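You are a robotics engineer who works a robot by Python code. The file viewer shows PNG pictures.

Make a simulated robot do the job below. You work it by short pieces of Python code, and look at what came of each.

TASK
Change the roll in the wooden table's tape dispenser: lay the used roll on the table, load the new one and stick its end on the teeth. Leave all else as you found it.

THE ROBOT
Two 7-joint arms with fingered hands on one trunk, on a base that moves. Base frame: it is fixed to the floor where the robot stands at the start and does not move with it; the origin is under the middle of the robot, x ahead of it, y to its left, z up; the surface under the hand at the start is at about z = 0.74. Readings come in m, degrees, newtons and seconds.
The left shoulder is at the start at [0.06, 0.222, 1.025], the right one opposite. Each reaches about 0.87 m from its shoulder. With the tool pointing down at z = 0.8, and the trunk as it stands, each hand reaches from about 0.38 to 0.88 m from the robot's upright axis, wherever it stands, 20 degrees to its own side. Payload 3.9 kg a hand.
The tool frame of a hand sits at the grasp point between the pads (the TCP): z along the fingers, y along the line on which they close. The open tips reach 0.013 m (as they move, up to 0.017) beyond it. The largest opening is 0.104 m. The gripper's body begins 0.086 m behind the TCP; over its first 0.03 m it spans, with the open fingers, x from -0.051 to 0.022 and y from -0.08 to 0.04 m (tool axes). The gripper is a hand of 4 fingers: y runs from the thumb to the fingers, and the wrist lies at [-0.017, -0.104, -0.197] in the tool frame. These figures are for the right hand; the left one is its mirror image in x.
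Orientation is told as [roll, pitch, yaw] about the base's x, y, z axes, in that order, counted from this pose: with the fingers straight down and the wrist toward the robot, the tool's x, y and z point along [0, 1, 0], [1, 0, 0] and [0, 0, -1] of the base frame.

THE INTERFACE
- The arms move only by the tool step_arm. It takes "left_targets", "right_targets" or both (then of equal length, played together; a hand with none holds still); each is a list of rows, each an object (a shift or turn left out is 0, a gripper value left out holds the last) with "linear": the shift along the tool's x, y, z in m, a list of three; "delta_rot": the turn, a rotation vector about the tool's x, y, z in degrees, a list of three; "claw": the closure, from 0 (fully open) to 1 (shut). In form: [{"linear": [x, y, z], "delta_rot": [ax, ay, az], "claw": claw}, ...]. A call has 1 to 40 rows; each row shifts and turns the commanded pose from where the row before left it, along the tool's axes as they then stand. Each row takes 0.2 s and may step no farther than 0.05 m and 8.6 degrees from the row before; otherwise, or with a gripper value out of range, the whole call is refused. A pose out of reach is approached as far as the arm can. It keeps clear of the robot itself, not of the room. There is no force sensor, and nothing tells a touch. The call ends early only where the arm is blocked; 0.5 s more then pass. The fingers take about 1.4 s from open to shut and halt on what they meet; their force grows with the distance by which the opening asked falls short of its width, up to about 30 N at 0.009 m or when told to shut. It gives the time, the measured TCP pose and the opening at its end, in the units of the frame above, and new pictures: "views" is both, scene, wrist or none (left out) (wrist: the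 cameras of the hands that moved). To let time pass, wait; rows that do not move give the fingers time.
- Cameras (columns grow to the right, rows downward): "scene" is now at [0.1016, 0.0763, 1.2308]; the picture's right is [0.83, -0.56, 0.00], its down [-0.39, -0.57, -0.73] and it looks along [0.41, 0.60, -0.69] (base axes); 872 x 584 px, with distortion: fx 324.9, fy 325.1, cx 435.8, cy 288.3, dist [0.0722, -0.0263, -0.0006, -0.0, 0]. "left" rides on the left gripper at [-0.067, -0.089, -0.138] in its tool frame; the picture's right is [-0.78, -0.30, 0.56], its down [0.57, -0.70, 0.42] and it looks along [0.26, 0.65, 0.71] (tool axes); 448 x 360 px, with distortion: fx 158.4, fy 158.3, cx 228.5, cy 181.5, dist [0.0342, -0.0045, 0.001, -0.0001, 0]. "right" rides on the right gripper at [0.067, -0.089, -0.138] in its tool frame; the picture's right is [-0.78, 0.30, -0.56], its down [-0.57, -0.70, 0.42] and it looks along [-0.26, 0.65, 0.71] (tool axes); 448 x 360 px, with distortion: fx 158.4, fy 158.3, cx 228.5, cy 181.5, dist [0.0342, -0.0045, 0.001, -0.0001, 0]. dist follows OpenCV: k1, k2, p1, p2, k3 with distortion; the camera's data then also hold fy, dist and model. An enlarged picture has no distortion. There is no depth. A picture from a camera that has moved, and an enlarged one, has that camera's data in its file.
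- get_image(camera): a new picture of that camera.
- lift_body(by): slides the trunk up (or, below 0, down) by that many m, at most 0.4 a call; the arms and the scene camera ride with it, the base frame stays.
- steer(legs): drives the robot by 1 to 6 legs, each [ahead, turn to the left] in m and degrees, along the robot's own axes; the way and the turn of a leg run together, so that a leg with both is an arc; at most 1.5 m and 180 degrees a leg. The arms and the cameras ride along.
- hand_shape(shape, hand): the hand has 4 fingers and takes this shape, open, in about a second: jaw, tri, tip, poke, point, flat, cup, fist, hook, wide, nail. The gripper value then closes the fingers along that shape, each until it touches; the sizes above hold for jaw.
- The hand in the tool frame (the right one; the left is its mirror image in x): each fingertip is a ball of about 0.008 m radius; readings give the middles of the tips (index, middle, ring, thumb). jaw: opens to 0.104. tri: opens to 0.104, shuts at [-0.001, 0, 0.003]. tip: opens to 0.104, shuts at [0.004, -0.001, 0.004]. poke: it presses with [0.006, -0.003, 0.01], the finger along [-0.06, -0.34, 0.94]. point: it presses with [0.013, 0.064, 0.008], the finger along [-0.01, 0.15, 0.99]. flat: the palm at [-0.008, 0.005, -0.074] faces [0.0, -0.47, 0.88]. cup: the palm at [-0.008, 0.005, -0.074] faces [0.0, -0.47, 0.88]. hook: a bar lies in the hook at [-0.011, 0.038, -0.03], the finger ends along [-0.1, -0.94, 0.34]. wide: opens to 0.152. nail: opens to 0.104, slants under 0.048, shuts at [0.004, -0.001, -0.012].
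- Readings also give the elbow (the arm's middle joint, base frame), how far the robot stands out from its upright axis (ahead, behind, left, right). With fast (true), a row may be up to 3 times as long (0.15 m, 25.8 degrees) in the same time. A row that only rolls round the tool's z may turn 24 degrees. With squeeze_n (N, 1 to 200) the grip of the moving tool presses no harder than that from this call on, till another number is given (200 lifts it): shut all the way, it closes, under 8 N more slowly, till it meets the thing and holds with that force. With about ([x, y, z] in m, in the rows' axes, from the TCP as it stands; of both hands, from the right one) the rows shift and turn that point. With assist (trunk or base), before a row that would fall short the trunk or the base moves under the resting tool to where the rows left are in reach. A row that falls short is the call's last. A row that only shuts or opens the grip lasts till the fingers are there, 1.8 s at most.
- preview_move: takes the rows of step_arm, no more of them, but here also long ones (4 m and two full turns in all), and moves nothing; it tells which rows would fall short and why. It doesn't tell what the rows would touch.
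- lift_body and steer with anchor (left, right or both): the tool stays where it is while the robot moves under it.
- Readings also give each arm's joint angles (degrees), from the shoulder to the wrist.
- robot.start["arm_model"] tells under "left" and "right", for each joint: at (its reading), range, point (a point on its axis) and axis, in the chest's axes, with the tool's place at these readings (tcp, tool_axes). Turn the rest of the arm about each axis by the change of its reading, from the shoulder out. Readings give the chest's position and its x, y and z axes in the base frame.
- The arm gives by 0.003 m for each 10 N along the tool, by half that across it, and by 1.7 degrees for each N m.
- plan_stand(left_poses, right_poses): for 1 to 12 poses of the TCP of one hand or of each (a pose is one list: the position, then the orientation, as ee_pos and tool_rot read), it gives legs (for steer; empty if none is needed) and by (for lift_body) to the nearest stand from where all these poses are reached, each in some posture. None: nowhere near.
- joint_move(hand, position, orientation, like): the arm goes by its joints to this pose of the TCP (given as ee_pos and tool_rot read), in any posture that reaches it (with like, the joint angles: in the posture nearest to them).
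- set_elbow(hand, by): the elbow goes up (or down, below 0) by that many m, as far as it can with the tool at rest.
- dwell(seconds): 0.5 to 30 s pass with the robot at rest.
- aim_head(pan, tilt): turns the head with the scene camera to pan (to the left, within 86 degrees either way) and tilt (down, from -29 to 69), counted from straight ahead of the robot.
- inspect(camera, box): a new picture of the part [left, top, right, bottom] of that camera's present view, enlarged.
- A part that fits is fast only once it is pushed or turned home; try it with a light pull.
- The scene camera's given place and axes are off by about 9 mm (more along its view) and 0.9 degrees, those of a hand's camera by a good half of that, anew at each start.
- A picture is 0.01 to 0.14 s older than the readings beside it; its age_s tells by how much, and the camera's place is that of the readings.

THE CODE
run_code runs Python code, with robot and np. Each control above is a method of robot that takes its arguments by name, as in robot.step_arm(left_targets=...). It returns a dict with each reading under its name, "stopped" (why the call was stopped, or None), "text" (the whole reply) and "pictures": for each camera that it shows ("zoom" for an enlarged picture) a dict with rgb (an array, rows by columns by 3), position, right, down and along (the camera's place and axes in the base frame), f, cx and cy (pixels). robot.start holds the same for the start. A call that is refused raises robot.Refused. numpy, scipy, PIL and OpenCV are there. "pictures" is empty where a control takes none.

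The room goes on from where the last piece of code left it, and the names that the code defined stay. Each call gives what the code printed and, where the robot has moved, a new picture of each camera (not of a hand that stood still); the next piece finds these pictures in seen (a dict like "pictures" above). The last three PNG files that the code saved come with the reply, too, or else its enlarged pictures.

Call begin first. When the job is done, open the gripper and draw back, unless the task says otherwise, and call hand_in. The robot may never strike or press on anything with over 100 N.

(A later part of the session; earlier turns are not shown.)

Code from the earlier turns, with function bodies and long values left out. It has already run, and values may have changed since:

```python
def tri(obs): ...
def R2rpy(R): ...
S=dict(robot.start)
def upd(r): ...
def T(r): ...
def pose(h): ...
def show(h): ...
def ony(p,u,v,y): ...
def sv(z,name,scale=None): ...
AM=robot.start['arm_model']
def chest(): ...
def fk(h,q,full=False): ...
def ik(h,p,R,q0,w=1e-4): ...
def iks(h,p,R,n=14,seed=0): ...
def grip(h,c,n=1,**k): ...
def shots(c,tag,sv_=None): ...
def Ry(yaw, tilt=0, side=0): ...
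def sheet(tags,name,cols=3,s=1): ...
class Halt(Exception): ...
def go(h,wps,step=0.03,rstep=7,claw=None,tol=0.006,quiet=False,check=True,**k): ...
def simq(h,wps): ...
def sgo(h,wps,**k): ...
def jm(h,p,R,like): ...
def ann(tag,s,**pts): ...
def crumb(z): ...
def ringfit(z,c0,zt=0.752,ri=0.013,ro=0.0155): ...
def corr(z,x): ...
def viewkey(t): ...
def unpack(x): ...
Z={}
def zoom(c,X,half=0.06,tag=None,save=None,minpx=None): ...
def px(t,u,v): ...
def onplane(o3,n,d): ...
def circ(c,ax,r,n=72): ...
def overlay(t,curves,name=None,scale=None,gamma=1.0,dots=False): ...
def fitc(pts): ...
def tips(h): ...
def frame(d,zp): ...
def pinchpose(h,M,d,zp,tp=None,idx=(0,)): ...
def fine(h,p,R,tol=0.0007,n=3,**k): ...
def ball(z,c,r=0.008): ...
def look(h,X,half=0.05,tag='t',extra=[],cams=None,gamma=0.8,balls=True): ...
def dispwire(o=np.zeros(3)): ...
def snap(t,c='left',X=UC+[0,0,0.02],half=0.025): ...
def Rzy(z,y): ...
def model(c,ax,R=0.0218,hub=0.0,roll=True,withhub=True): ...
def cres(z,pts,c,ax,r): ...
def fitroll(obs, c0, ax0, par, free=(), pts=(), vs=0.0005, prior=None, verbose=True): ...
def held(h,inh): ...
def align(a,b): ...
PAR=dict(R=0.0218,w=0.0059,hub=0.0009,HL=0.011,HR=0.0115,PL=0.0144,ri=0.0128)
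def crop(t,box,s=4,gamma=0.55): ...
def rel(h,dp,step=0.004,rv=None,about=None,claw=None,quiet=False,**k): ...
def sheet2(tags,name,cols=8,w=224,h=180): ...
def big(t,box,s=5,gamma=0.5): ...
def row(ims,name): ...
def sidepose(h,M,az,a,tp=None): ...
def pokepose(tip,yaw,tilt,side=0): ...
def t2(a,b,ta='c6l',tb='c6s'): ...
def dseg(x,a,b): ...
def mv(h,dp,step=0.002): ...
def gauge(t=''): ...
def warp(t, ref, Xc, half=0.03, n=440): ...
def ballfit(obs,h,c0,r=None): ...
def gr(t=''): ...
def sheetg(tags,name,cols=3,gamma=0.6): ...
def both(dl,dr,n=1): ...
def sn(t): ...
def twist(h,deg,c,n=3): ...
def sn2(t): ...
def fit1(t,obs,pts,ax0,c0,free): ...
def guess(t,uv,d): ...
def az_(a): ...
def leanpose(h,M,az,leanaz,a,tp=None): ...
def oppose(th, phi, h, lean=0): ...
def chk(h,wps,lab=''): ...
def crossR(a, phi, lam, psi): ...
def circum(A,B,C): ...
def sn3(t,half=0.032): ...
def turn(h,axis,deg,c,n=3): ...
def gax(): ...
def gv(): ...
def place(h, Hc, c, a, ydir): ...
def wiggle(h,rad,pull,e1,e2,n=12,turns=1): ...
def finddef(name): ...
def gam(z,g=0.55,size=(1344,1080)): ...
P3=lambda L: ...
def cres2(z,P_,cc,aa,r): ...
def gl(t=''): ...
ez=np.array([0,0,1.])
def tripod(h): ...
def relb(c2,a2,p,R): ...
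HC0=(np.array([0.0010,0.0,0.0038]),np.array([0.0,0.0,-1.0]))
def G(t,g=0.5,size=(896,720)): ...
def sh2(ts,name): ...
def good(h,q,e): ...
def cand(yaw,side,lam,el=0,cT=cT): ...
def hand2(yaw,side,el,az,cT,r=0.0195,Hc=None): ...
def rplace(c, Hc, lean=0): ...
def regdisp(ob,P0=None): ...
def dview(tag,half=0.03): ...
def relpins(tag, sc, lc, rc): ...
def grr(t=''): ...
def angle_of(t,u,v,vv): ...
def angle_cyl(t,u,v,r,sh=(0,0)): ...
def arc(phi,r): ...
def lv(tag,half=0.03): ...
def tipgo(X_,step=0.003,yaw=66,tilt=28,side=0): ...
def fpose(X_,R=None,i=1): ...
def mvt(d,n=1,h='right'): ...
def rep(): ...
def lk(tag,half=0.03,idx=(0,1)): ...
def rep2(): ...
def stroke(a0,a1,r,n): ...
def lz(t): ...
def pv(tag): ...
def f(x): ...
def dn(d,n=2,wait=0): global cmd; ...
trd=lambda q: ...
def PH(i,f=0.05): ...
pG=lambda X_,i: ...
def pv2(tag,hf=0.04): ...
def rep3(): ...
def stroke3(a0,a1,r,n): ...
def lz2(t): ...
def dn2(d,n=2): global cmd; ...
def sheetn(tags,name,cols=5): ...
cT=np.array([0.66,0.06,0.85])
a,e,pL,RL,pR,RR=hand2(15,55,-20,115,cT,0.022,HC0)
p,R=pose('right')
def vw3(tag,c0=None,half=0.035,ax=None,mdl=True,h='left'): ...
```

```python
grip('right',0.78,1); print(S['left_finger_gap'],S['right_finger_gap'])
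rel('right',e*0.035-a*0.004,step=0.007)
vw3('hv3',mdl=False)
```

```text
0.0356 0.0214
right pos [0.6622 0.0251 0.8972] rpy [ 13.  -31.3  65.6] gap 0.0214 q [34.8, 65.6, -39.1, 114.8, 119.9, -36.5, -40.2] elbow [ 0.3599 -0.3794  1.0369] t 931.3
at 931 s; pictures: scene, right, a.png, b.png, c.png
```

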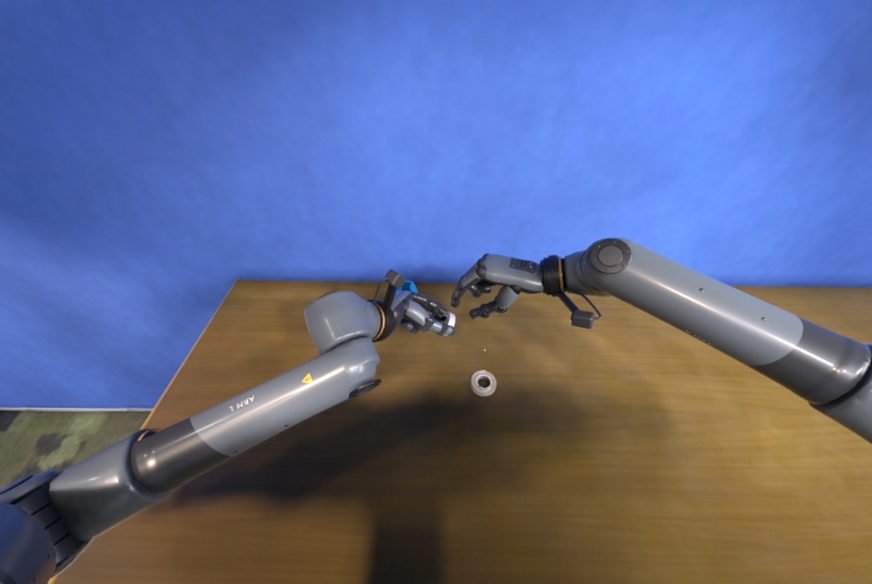

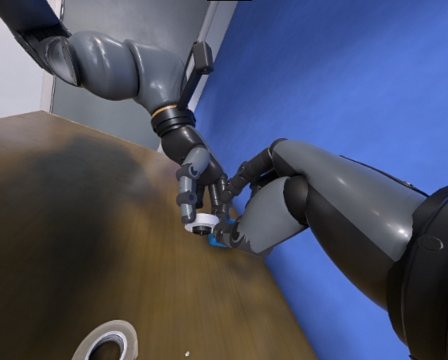

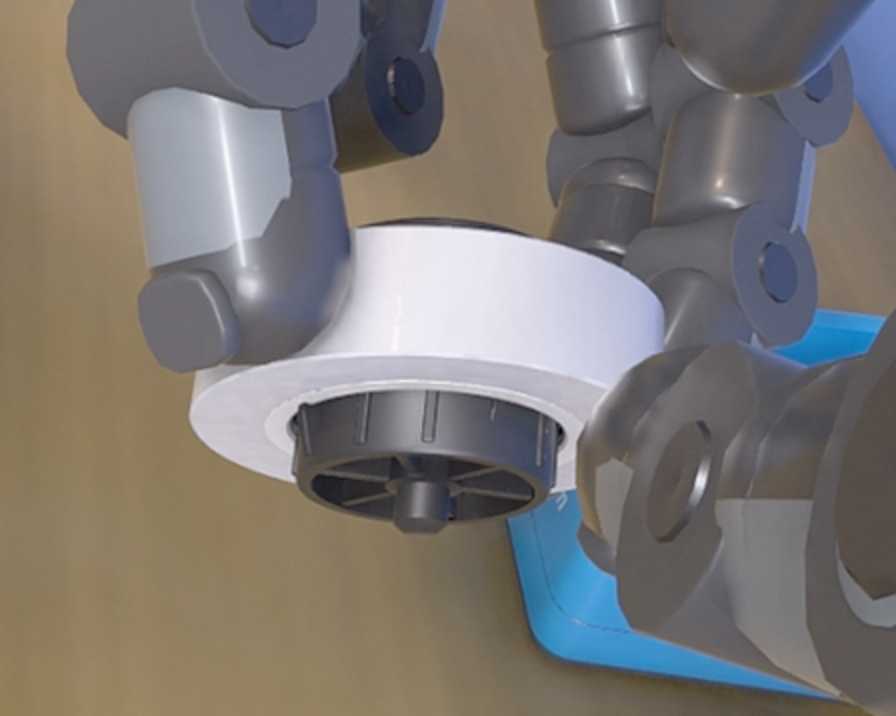

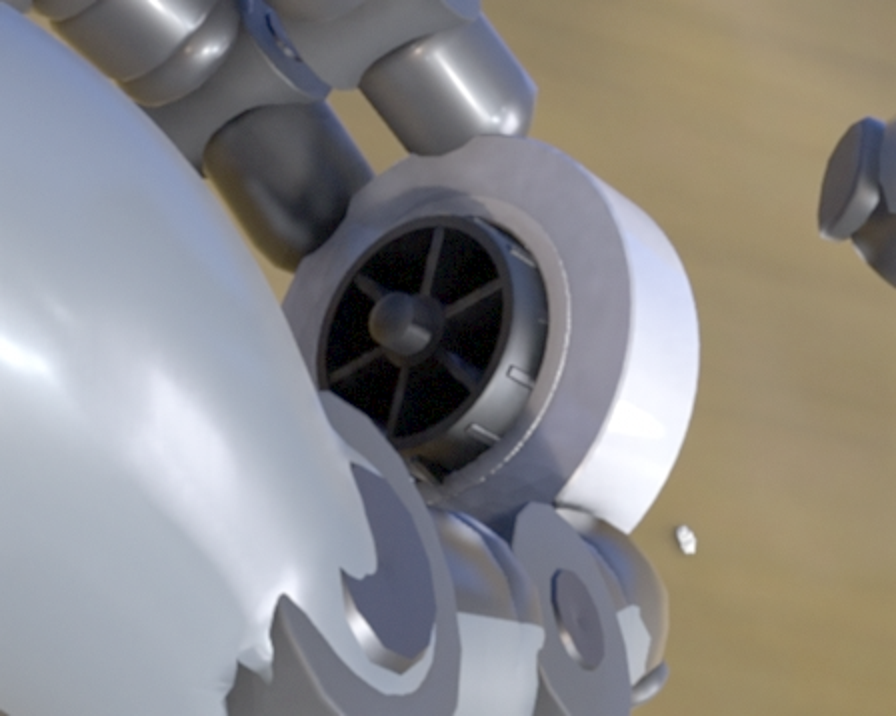

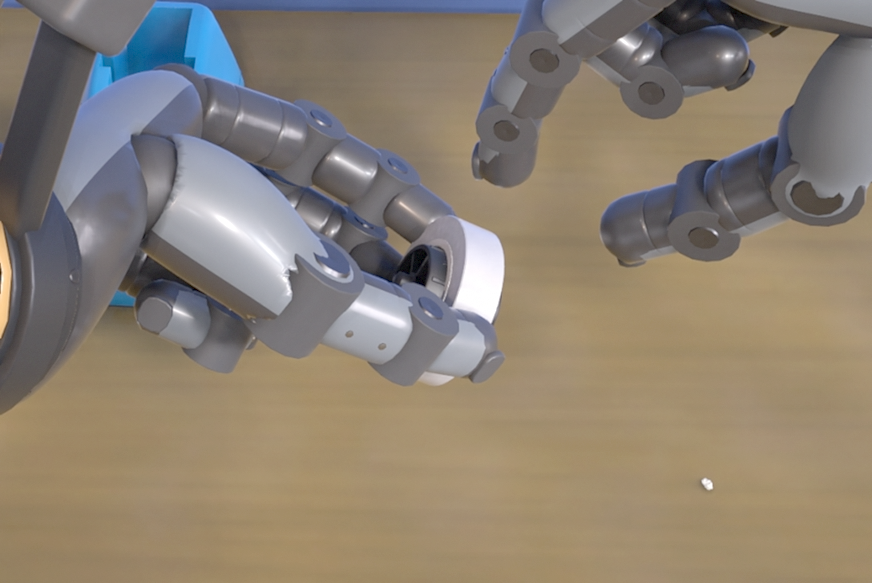

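```python
for t in ('q6','q7','q0','q2'):
    z=Z[t]; pl,Rl=z['L']; pr,Rr=z['R']; print(t,'L',pl,np.round(R2rpy(Rl)),'R',pr,np.round(R2rpy(Rr)),'cam',z['position'],'along',np.round(z['along'],2), 'dist',np.linalg.norm(z['position']-pl))
```

```text
q6 L [ 0.6194 -0.0586  0.8892] [  0. -56. -80.] R [0.704  0.0364 0.8922] [-12. -64.  98.] cam [ 0.6313 -0.1202  0.869 ] along [0.29 0.91 0.29] dist 0.06586423367498112
q7 L [ 0.5989 -0.0592  0.9097] [  0. -56. -80.] R [0.704  0.0363 0.8923] [-12. -64.  98.] cam [ 0.6311 -0.1202  0.8691] along [0.29 0.91 0.29] dist 0.08012180862080552
q0 L [ 0.677  -0.0763  0.9482] [  0.  -5. -35.] R [ 0.6762 -0.0346  0.8094] [77. 25. 18.] cam [ 0.6793 -0.1591  0.9328] along [ 0.18  0.73 -0.66] dist 0.08428230207940993
q2 L [ 0.6756 -0.0923  0.9165] [-0. -5. -8.] R [ 0.6739 -0.0356  0.8121] [77. 26. 18.] cam [ 0.6766 -0.1582  0.9341] along [ 0.18  0.73 -0.66] dist 0.06827691048367797
at 931 s; pictures: none, as the robot has not moved
```

```python
go('right',[(np.array([0.65,-0.06,0.90]),Ry(55,20))],step=0.025)
Adir=az_(-66); tl=np.radians(25); nA=np.cos(tl)*ez+np.sin(tl)*Adir
cB=np.array([0.62,0.11,0.740+0.0222*np.sin(tl)+0.006*np.cos(tl)])
ydir=az_(19)
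pB,RB=place('left',HC0,cB,nA,ydir); print(pB,R2rpy(RB))
p,R=pose('left')
chk('left',[(np.array([0.64,0.10,0.86]),Ry(17,0)),(pB+[0,0,0.04],RB),(pB,RB)],'L')
pk,Rk=np.array([0.62,0.11,0.77]),Ry(-66,31)
chk('left',[(np.array([0.62,0.13,0.86]),Ry(-20,10)),(pk+[0,0,0.05],Rk),(pk,Rk)],'Lpoke')
```

```text
right pos [ 0.6502 -0.0607  0.9002] rpy [  0.1 -19.7  54.9] gap 0.0215 q [37.5, 90.5, -51.3, 133.7, 82.7, -19.3, -0.9] elbow [ 0.3045 -0.4218  1.1363] t 932.7
[0.6209 0.1077 0.7578] [24.9313  1.9143 19.8896]
L left [  64.   25.  -89.  103.   39. -110.  103.] err 0.0001 elb [0.49 0.35 1.02] maxflex 126.0 min|q6| 72.0
Lpoke left [ 34.  64. -74. 112.   7.   6.  45.] err 0.0 elb [0.35 0.54 1.01] maxflex 137.0 min|q6| 4.0
at 933 s; pictures: scene, right
```

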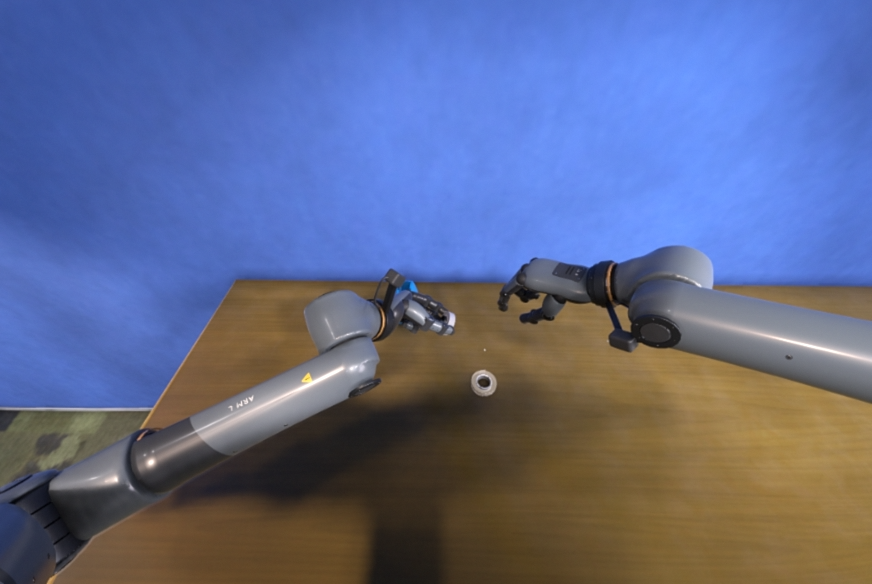

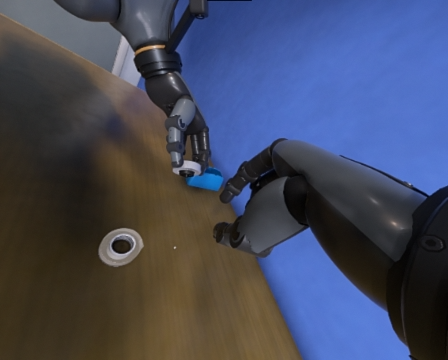

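```python
print(np.array(AM['left']['range']))
for yawA,lean,pos in ((-66,16,(0.64,0.08)),(-75,16,(0.66,0.07)),(-80,20,(0.67,0.07))):
    Adir=az_(yawA); tl=np.radians(lean); nA=np.cos(tl)*ez+np.sin(tl)*Adir
    cB=np.array([pos[0],pos[1],0.7555]); pB,RB=place('left',HC0,cB,nA,az_(yawA+85))
    w=[(np.array([0.65,0.08,0.86]),Ry(10,0)),(pB+[0,0,0.04],RB),(pB,RB)]
    chk('left',w,'place')
    for yw in (yawA,yawA+25):
        Rk=Ry(yw,28); pk=np.array([pos[0],pos[1],0.77])
        chk('left',w+[(pB+[0,0,0.06],RB),(pk+[0,0,0.06],Ry(-30,10)),(pk+[0,0,0.05],Rk),(pk,Rk)],'  poke %d'%yw)
```

```text
[[ -66.  170.]
 [ -23.  147.]
 [-147.  147.]
 [   2.  144.]
 [-164.  164.]
 [-115.  115.]
 [-172.  172.]]
place left [  63.   25.  -86.  101.   34. -104.  104.] err 0.0001 elb [0.49 0.35 1.01] maxflex 125.0 min|q6| 69.0
  poke -66 left [ 43.  59. -80. 107.   2.   3.  54.] err 0.0001 elb [0.38 0.52 1.02] maxflex 127.0 min|q6| 1.0
  poke -41 left [ 31.  55. -74. 113. -27. -26.  84.] err 0.0001 elb [0.35 0.51 0.97] maxflex 127.0 min|q6| 26.0
place left [ 64.  25. -87.  99.  32. -97.  97.] err 0.0001 elb [0.49 0.35 1.02] maxflex 125.0 min|q6| 69.0
  poke -75 left [ 58.  56. -93.  99.  13.  14.  49.] err 0.0001 elb [0.43 0.49 1.05] maxflex 125.0 min|q6| 10.0
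  poke -50 left [ 33.  52. -71. 108. -12. -15.  67.] err 0.0001 elb [0.36 0.5  0.97] maxflex 125.0 min|q6| 15.0
place left [ 66.  24. -89.  97.  33. -96.  91.] err 0.0001 elb [0.49 0.34 1.02] maxflex 125.0 min|q6| 69.0
  poke -80 left [  67.   54. -103.   94.   21.   22.   45.] err 0.0001 elb [0.45 0.47 1.08] maxflex 125.0 min|q6| 5.0
  poke -55 left [ 37.  53. -73. 106.  -3.  -9.  59.] err 0.0001 elb [0.38 0.5  0.98] maxflex 125.0 min|q6| 9.0
at 933 s; pictures: none, as the robot has not moved
```

```python
Adir=az_(-70); tl=np.radians(16); nA=np.cos(tl)*ez+np.sin(tl)*Adir
cB=np.array([0.655,0.115,0.7555]); pB,RB=place('left',HC0,cB,nA,az_(15))
go('left',[(np.array([0.65,0.10,0.85]),Ry(12,0)),(pB+[0,0,0.03],RB)],step=0.02,rstep=5)
go('right',[(np.array([0.68,0.0,0.80]),Ry(60,30))],step=0.025)
fine('left',pB+[0,0,0.008],RB,step=0.006)
c_,a_h=held('left',HC0)
vw3('pl0',c0=c_,ax=a_h)
```

```text
left pos [0.6525 0.1109 0.7889] rpy [16.1  1.3 15.2] gap 0.0357 q [56.7, 30.4, -77.5, 106.8, 27.5, -105.4, 93.0] elbow [0.4696 0.3819 0.9959] t 936.4
right pos [ 0.6796 -0.0022  0.7996] rpy [  0.  -29.9  60.1] gap 0.0215 q [36.4, 69.7, -60.6, 116.9, 93.8, -9.2, -29.4] elbow [ 0.352  -0.3905  1.0456] t 937.8
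left pos [0.6556 0.1137 0.766 ] rpy [15.8  1.  15.1] gap 0.0353 q [55.3, 30.0, -79.3, 104.6, 25.2, -102.6, 93.5] elbow [0.4642 0.3821 0.9868] t 940.0
at 940 s; pictures: scene, right, left, a.png, b.png, c.png
```

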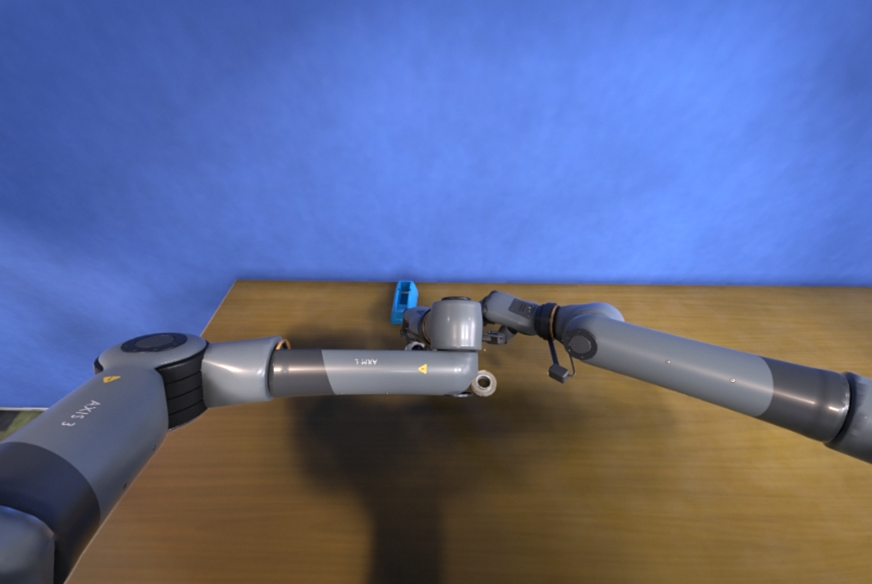

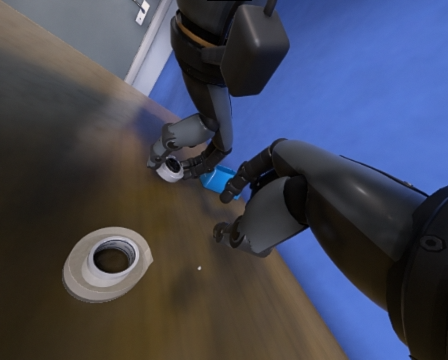

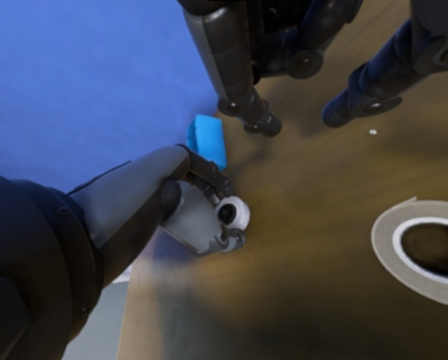

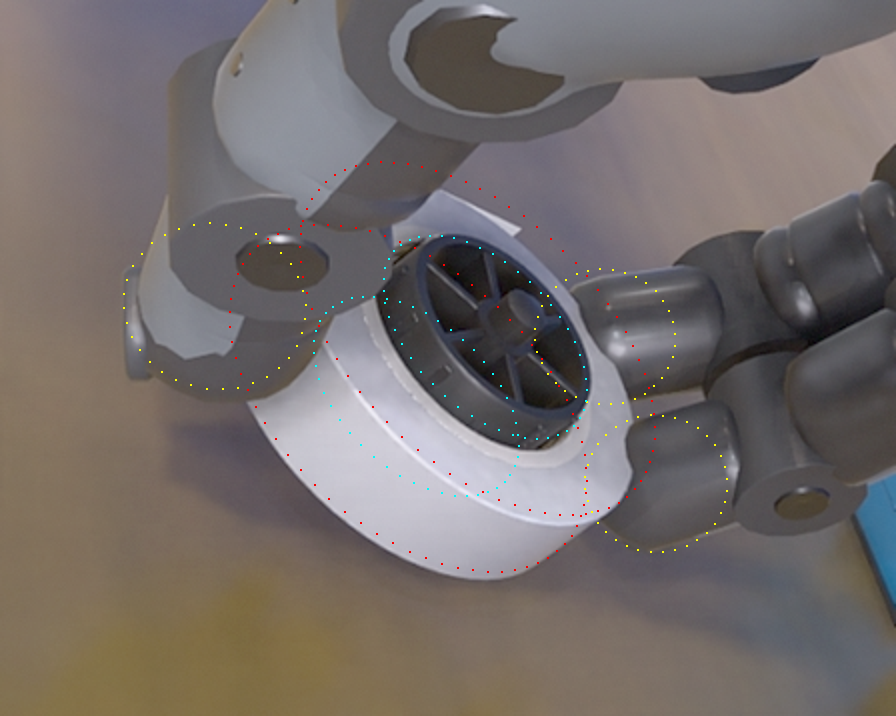

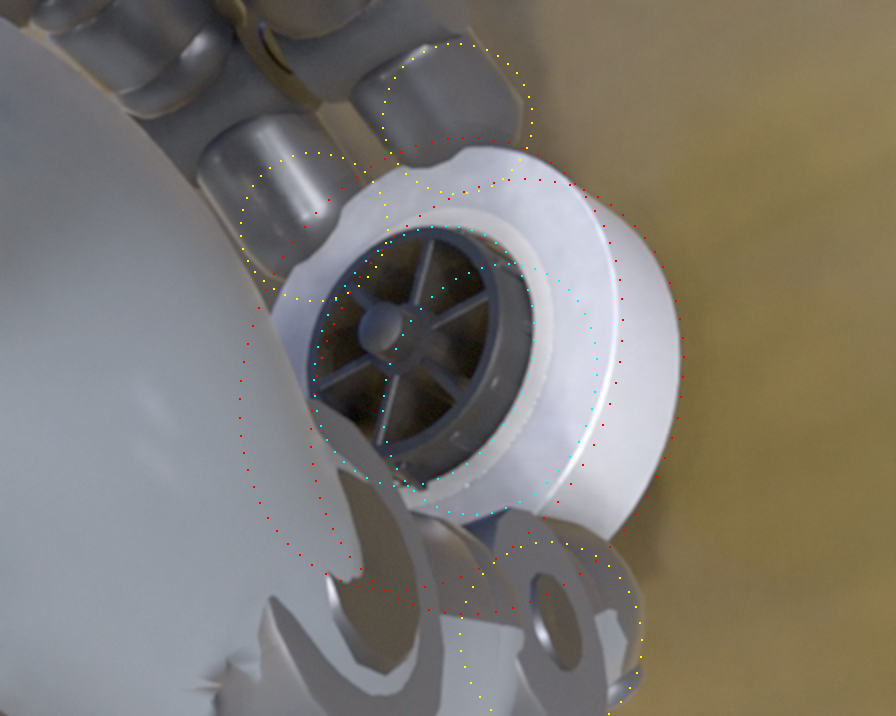

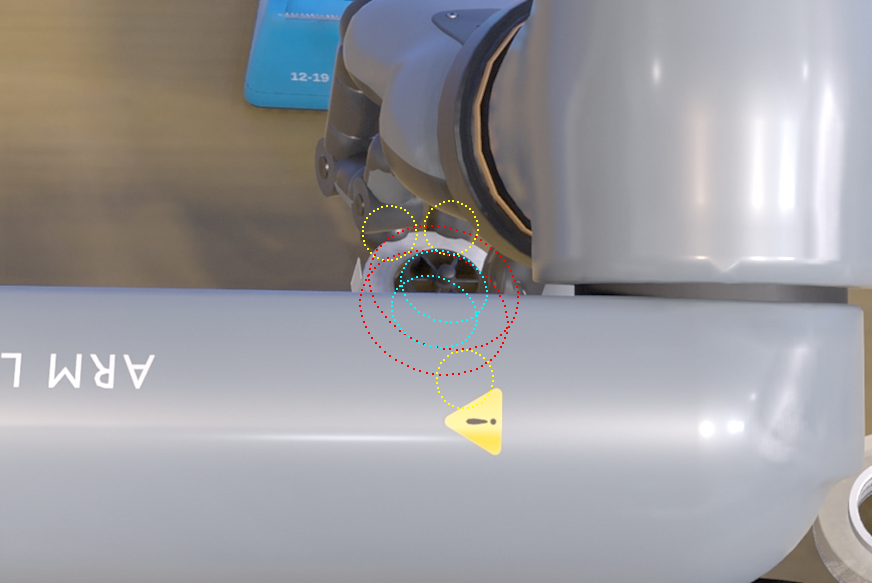

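```python
mvt([0,0,-0.0078],5,'left'); show('left')
grip('left',0.45,1)
rel('left',nA*0.045,step=0.008)
go('left',[(np.array([0.68,0.20,0.88]),Ry(-10,0)),(np.array([0.70,0.24,0.86]),Ry(-55,22))],step=0.025)
X=np.array([0.657,0.11,0.755])
zoom('right',X,0.035,'tb0r'); zoom('left',X,0.035,'tb0l'); zoom('scene',X,0.03,'tb0s',minpx=14)
for t,n in (('tb0r','a'),('tb0l','b'),('tb0s','c')): overlay(t,[],n+'.png',gamma=0.55)
```

```text
left pos [0.6561 0.1126 0.7612] rpy [15.8  0.9 15.1] gap 0.0353 q [54.9, 29.6, -79.8, 103.7, 24.6, -101.9, 93.7] elbow [0.4639 0.3811 0.9833] t 941.2
left pos [0.6605 0.1027 0.8022] rpy [15.8  1.  15.1] gap 0.0574 q [57.9, 29.0, -76.5, 105.7, 28.1, -106.1, 92.2] elbow [0.4715 0.3749 1.0024] t 944.2
left pos [0.6984 0.2398 0.8608] rpy [  0.  -22.2 -54.8] gap 0.0572 q [48.1, 82.9, -64.1, 119.3, 103.1, -15.5, -24.9] elbow [0.3383 0.5691 1.1296] t 947.6
at 948 s; pictures: scene, left, a.png, b.png, c.png
```

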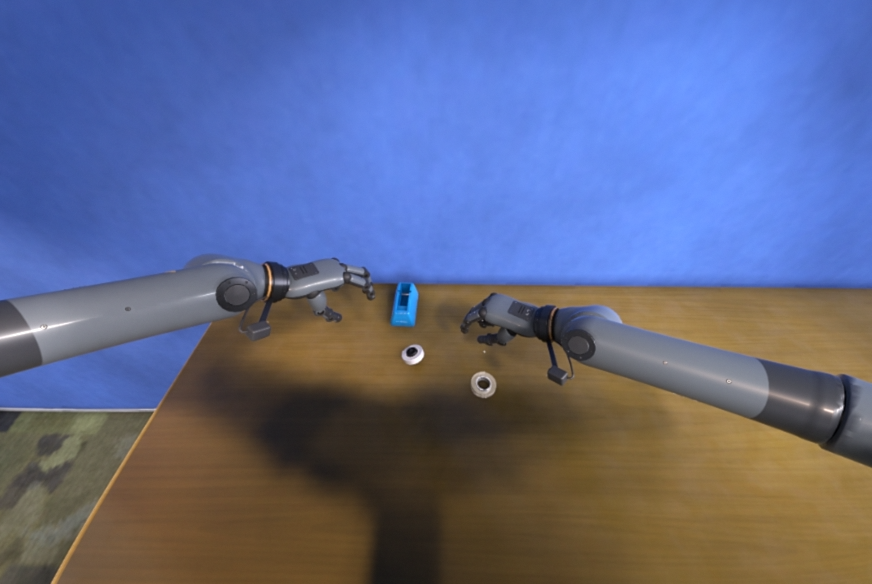

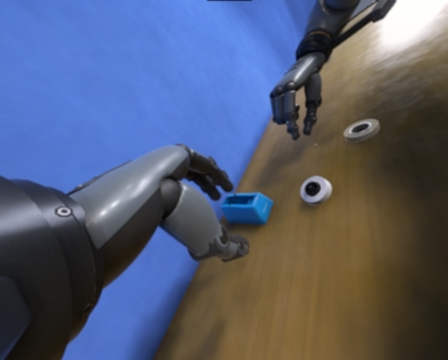

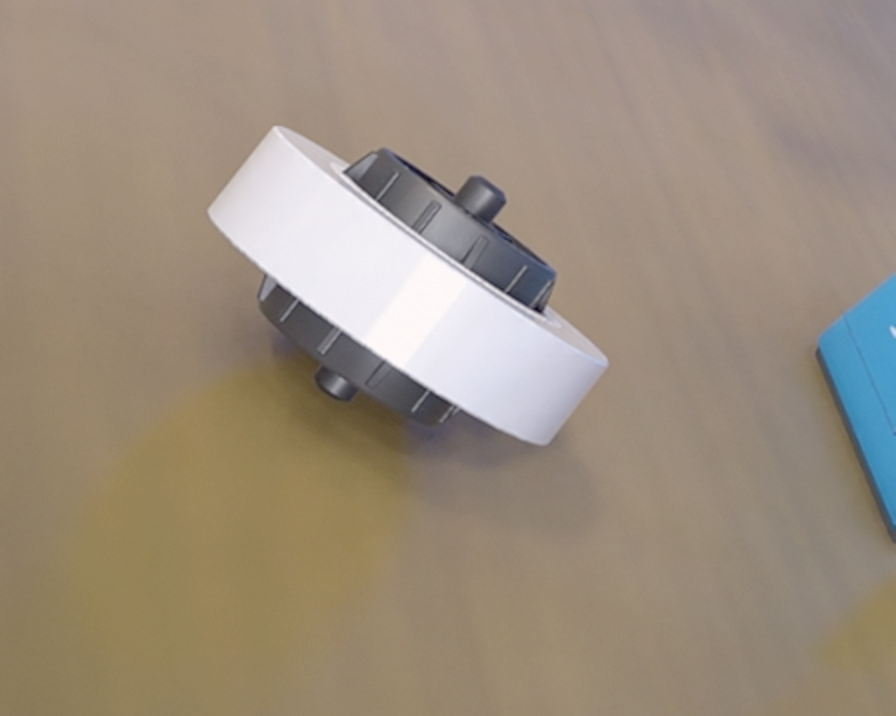

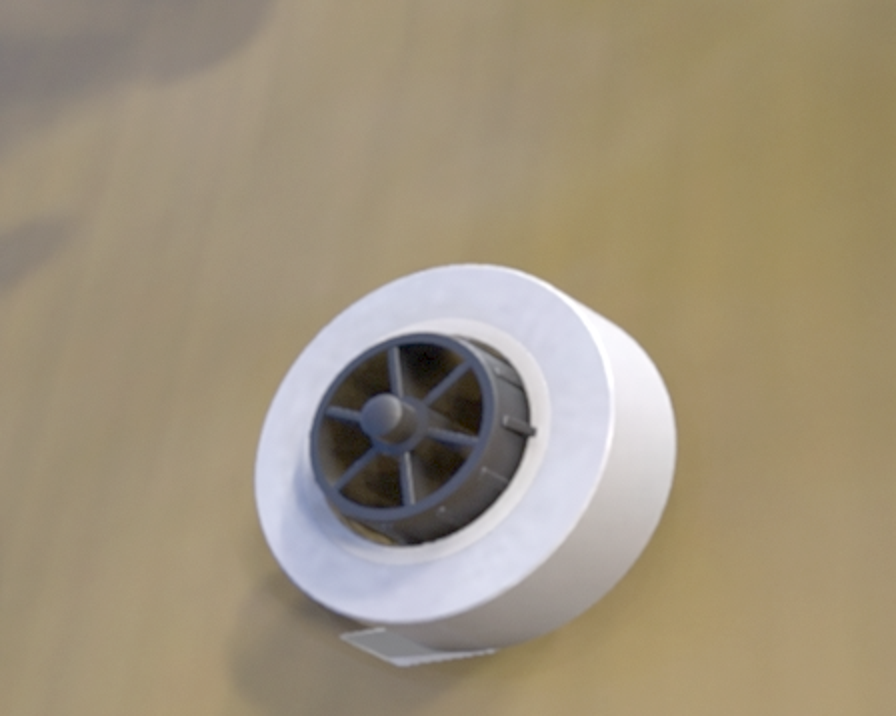

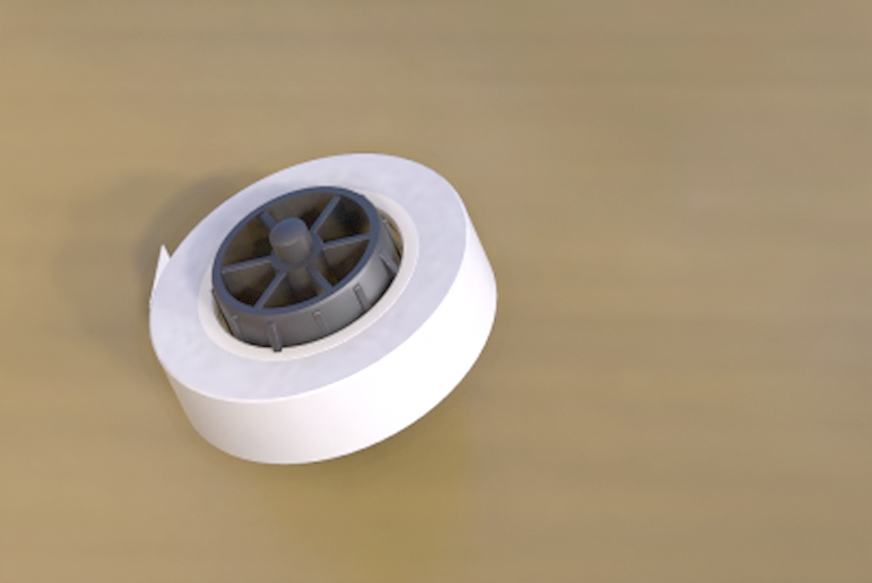

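```python
Pt,er=tri([px('tb0r',487,185),px('tb0l',381,412),px('tb0s',290,231)]); print(Pt,er)
Sk,er=tri([px('tb0l',533,431),px('tb0s',278,349)]); print(Sk,er)
obs=[('tb0l','w','R',[(470,264),(350,307),(275,400),(255,480),(290,580),(400,622),(520,570),(600,460),(612,400),(560,293)]),
     ('tb0s','w','R',[(365,153),(250,190),(170,260),(150,315),(190,385),(240,399),(350,375),(440,300),(467,225),(440,172)]),
     ('tb0s','-w','R',[(496,310),(470,365),(400,425),(290,464),(220,448)]),
     ('tb0l','-w','R',[(676,460),(650,545),(590,610),(520,645)]),
     ('tb0r','-w','R',[(208,212),(280,287),(380,360),(480,425),(545,443)]),
     ('tb0r','w','R',[(278,127),(608,362)])]
pts=[('tb0r','hub+PL',(487,185)),('tb0l','hub+PL',(381,412)),('tb0s','hub+PL',(290,231)),('tb0r','hub-PL',(334,389))]
par=dict(PAR); par['hub']=-0.001
cB,aB,parB=fitroll(obs,Pt-[0,0,0.013],[0.2,0.35,0.9],par,free=('hub',),pts=pts)
Adir=aB.copy(); Adir[2]=0; Adir/=np.linalg.norm(Adir); print('A az',np.degrees(np.arctan2(Adir[1],Adir[0])),'tilt',np.degrees(np.arccos(aB[2])))
dA=Adir*aB[2]-ez*np.linalg.norm(aB[:2]); sA=np.cross(aB,dA); q=Sk-cB; print('sunk',np.degrees(np.arctan2(q@sA,q@dA)),np.hypot(q@sA,q@dA),q@aB)
overlay('tb0s',model(cB,aB,0.0222,hub=parB['hub']),'a.png',gamma=0.55); overlay('tb0r',model(cB,aB,0.0222,hub=parB['hub']),'b.png',gamma=0.55)
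```

```text
[0.6585 0.1295 0.7686] [0.0006115717912222792, 0.0005041540304780547, 0.0005837163662658185]
[0.6439 0.1309 0.7641] [0.00010711278340690163, 0.00010711278340685078]
c [0.6565 0.1253 0.7546] ax [0.2174 0.2981 0.9294] {'hub': np.float64(-0.52)} rms 1.57 sd [0.36 0.45 0.46 0.19 0.26 0.15] {'tb0l': array([-0.1, -0.7,  0.5]), 'tb0r': array([-0.2, -0. , -0.4]), 'tb0s': array([ 0.4,  0.7, -0.1])}
A az 53.898080666648376 tilt 21.652192488917034
sunk 114.8043635844686 0.01479555503021093 0.007837524828087297
at 948 s; pictures: a.png, b.png
```

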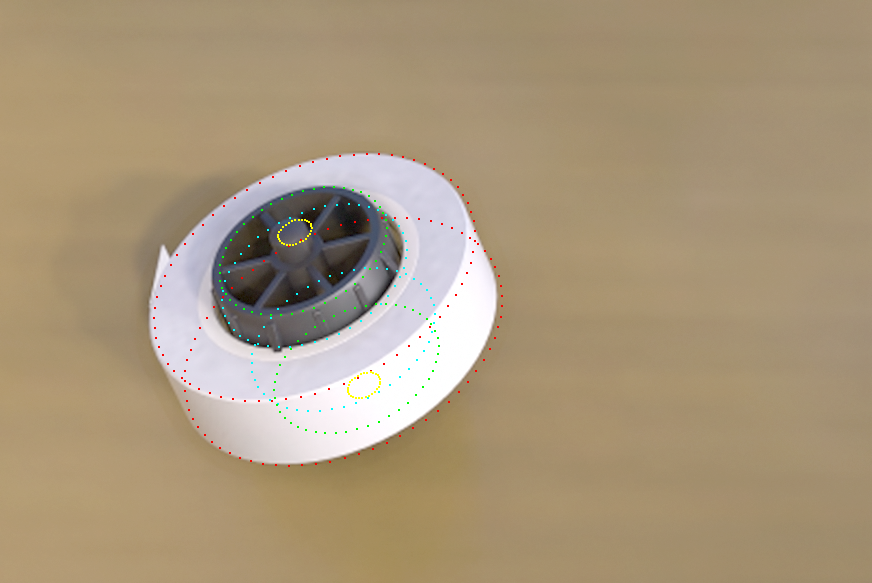

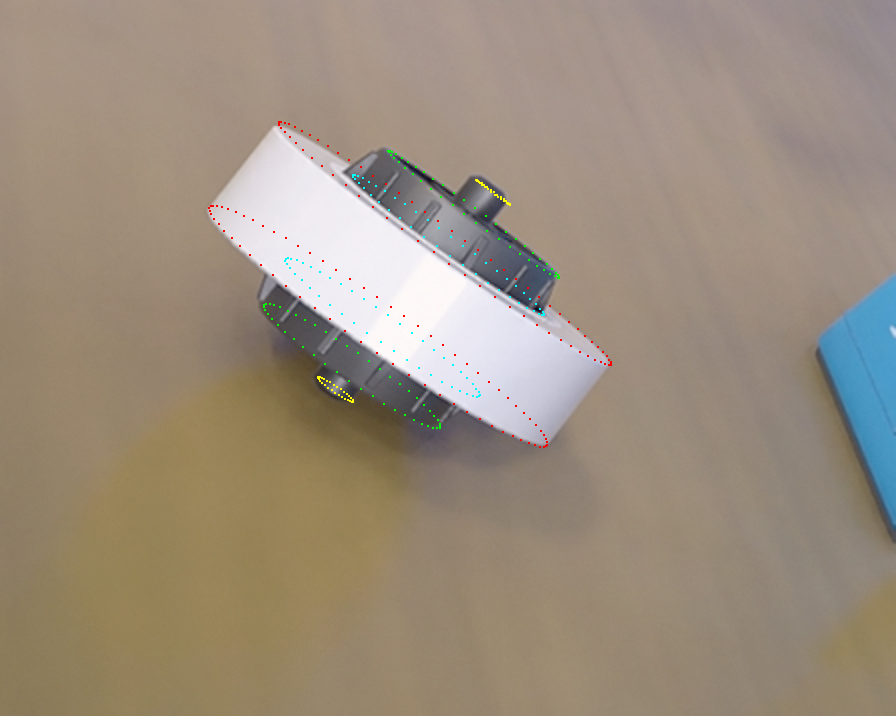

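```python
for t in ['f0r','g7r','h1r','h3r','i1r','i3r','j0r','j1r','j2r','j3r']:
    z=Z[t]; print(t,z['R'][0],np.round(R2rpy(z['R'][1]),1),z['tipsR'][0],z['tipsR'][3])
go('right',[(np.array([0.66,0.03,0.84]),Ry(54,30))],step=0.025)
upd(robot.hand_shape(shape='poke',hand='right')); S['right_shape']='poke'; print(S['right_fingertips'])
grip('right',0.0,1,squeeze_n=200); print(S['right_fingertips'])
```

```text
f0r [0.6381 0.0401 0.7921] [ -8.1 -36.   65.1] [0.0069, -0.0006, 0.0038] [0.0068, -0.0039, -0.0401]
g7r [0.6444 0.0524 0.7857] [ -8.3 -35.9  65.2] [0.0067, 0.0001, 0.0036] [0.0064, -0.0037, -0.0393]
h1r [0.6444 0.0524 0.7809] [ -8.2 -36.2  65.2] [0.0071, 0.0019, 0.0041] [0.0072, -0.0023, -0.0395]
h3r [0.6452 0.0508 0.7801] [ -8.3 -36.3  65.1] [0.0077, 0.0005, 0.0034] [0.0075, -0.0041, -0.0403]
i1r [0.6448 0.0492 0.7797] [ -8.3 -36.4  65.2] [0.0071, 0.0017, 0.004] [0.0072, -0.0029, -0.0393]
i3r [0.6452 0.0485 0.7801] [ -8.5 -36.6  65.2] [0.0073, 0.0002, 0.0021] [0.0068, -0.0041, -0.0404]
j0r [0.6451 0.0483 0.7808] [ -8.5 -36.7  65.2] [0.0069, 0.0014, 0.0027] [0.0068, -0.0041, -0.0404]
j1r [0.6449 0.0488 0.7807] [ -8.4 -36.7  65.2] [0.0067, 0.0005, 0.0031] [0.007, -0.0023, -0.04]
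j2r [0.6454 0.0494 0.7806] [ -8.5 -36.7  65.2] [0.007, -0.0017, 0.003] [0.0062, -0.0043, -0.0403]
j3r [0.6442 0.0497 0.78  ] [ -8.6 -36.8  65.3] [0.0072, -0.0027, 0.001] [0.0068, -0.0029, -0.0401]
right pos [0.6585 0.0292 0.8406] rpy [ -0.1 -29.9  54.3] gap 0.0215 q [16.8, 58.5, -43.5, 125.0, 45.8, -22.2, 6.8] elbow [ 0.3039 -0.3705  0.9777] t 948.8
[[0.0059, -0.0058, 0.0007], [-0.0122, -0.0033, -0.0403], [-0.0301, -0.006, -0.049], [0.0178, 0.0018, -0.0338]]
[[0.0065, -0.0075, -0.0006], [-0.0109, -0.0035, -0.0459], [-0.0299, -0.0062, -0.0533], [0.0181, -0.0017, -0.035]]
at 951 s; pictures: scene, right
```

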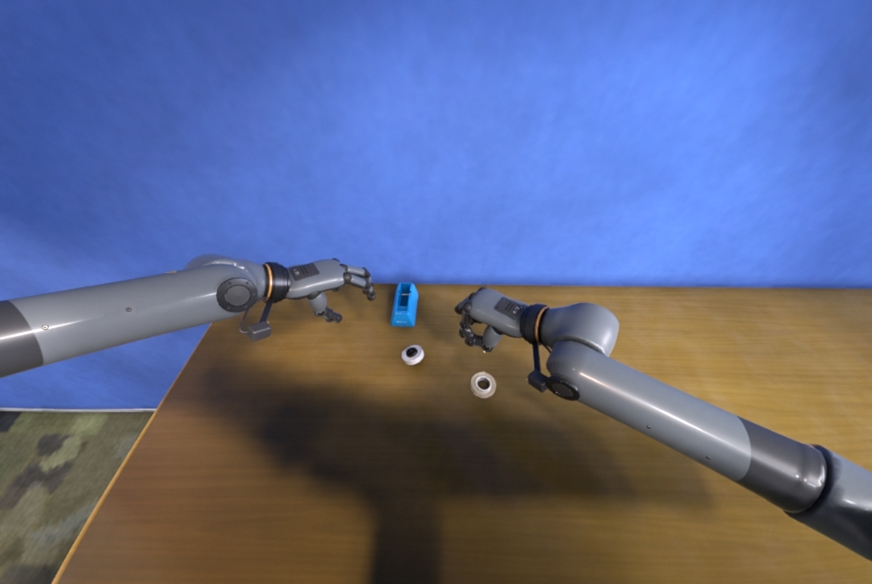

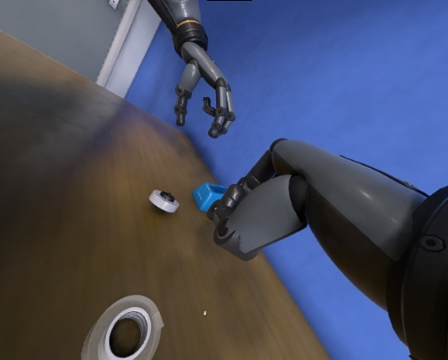

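```python
rel('right',[0,-0.02,0.03],step=0.02,quiet=True)
upd(robot.hand_shape(shape='jaw',hand='right')); upd(robot.dwell(seconds=0.6)); print(S['right_fingertips'])
upd(robot.hand_shape(shape='poke',hand='right')); upd(robot.dwell(seconds=1.0)); print(S['right_fingertips'])
```

```text
[[0.0118, 0.057, 0.0031], [-0.0112, 0.0599, 0.0046], [-0.0353, 0.0609, -0.0008], [0.0005, -0.06, 0.0011]]
[[0.0069, -0.0084, 0.0005], [-0.011, -0.0041, -0.0462], [-0.0296, -0.0071, -0.054], [0.0164, -0.0015, -0.0355]]
at 956 s; pictures: scene, right
```

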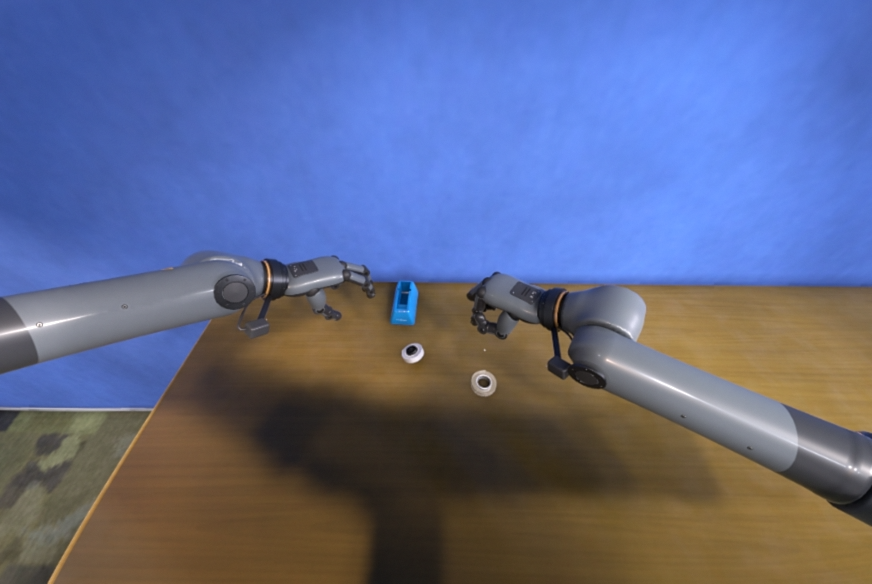

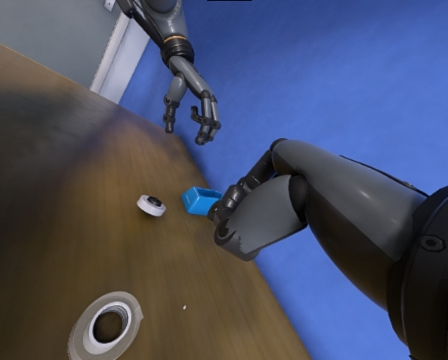

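```python
p,R=pose('right'); X=p+R@[0,0.005,-0.03]
zoom('left',X,0.055,'pk0l'); zoom('scene',X,0.055,'pk0s',minpx=14)
overlay('pk0l',[],'a.png',gamma=0.6); overlay('pk0s',[],'b.png',gamma=0.6); overlay('f0s',[],'c.png',gamma=0.6)
```

```text
at 956 s; pictures: a.png, b.png, c.png
```

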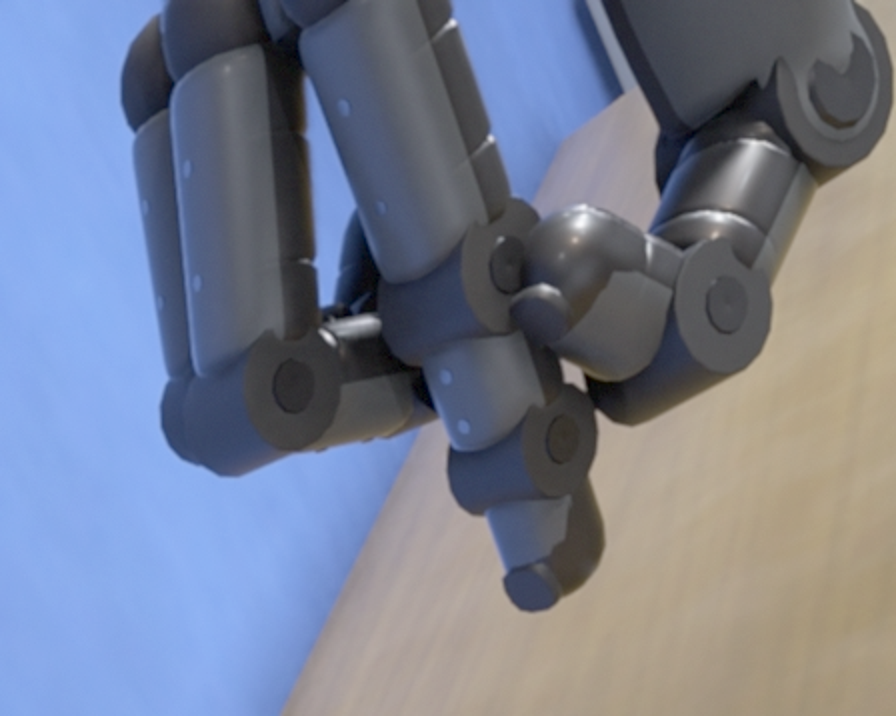

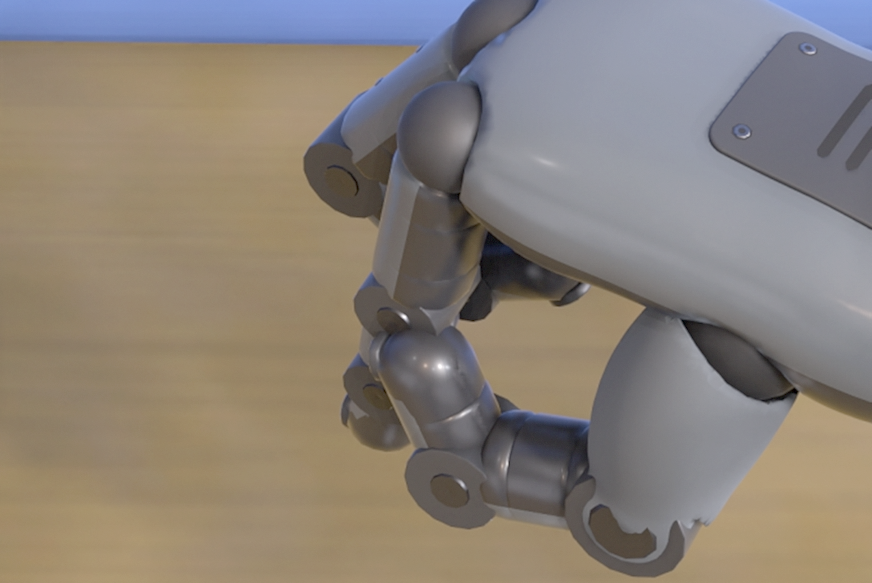

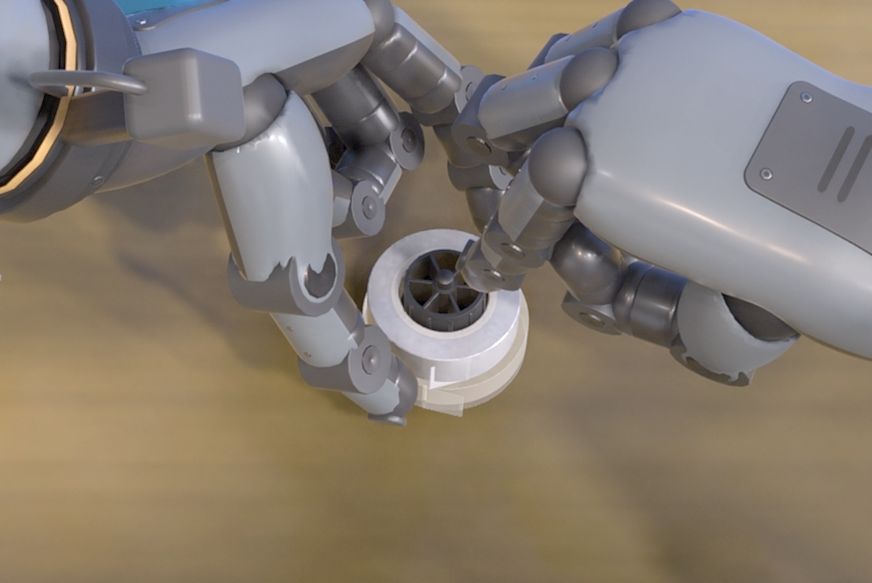

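```python
upd(robot.hand_shape(shape='point',hand='right')); upd(robot.dwell(seconds=0.8)); print(S['right_fingertips'])
upd(robot.hand_shape(shape='poke',hand='right')); upd(robot.dwell(seconds=0.8)); print(S['right_fingertips'])
```

```text
[[0.0136, 0.0628, -0.0008], [-0.0117, -0.007, -0.056], [-0.0296, -0.0095, -0.0616], [0.0178, 0.0305, -0.0276]]
[[0.0069, 0.0011, 0.0031], [-0.0113, -0.0035, -0.0471], [-0.0299, -0.0069, -0.0544], [0.0068, -0.0035, -0.0408]]
at 961 s; pictures: scene
```

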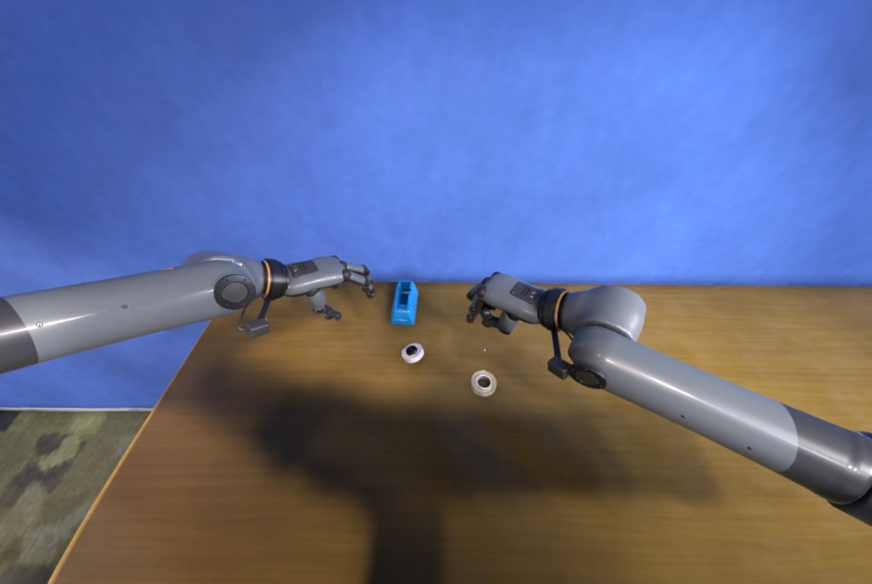

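```python
Rk=T([-5,-31,54]); hub=parB['hub']
Cc=cB+aB*(0.011+hub)+dA*0.0095; Bc=Cc+0.0073*aB; print(Cc,Bc)
IB=np.array([0.0069,0.0005,0.0033])
pk=Bc-Rk@IB
chk('right',[(pk+[0,0,0.05],Rk),(pk,Rk)],'R')
go('left',[(np.array([0.675,0.225,0.785]),Ry(-50,30))],step=0.025)
go('right',[(pk+[0,0,0.05],Rk)],step=0.02); fine('right',pk+[0,0,0.012],Rk,step=0.01)
def pvw(tag,half=0.03,mdl=True):
    X=cB+aB*0.008
    for c,nm in (('left','a.png'),('right','b.png'),('scene','c.png')):
        z=zoom(c,X,half,tag+c[0],minpx=12); tp=tips('right')
        overlay(z,([(ball(z,tp[0]),(255,255,0)),([Bc],(255,0,255)),([Cc],(255,0,0))]+model(cB,aB,0.0222,hub=hub)[4:]) if mdl else [],nm,gamma=0.55)
pvw('bp0')
```

```text
[0.6639 0.1355 0.7608] [0.6655 0.1377 0.7676]
R right [ 14.  30. -49. 109.  16. -26.  11.] err 0.0 elb [ 0.31 -0.26  0.88] maxflex 124.0 min|q6| 26.0
left pos [0.6753 0.2255 0.7842] rpy [ -0.1 -29.9 -50.1] gap 0.0572 q [21.1, 72.1, -52.9, 117.9, 63.5, -4.2, -3.9] elbow [0.2985 0.5662 1.0319] t 962.3
right pos [0.6689 0.1315 0.8201] rpy [ -5.  -31.1  54.2] gap 0.0 q [16.8, 32.9, -47.6, 115.8, 18.9, -32.3, 12.5] elbow [ 0.3174 -0.2743  0.8854] t 964.2
right pos [0.6703 0.1325 0.7825] rpy [ -5.2 -31.   54. ] gap 0.0 q [14.6, 30.8, -48.9, 110.7, 16.6, -27.8, 10.8] elbow [ 0.3069 -0.2643  0.8797] t 966.9
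at 967 s; pictures: scene, right, left, a.png, b.png, c.png
```

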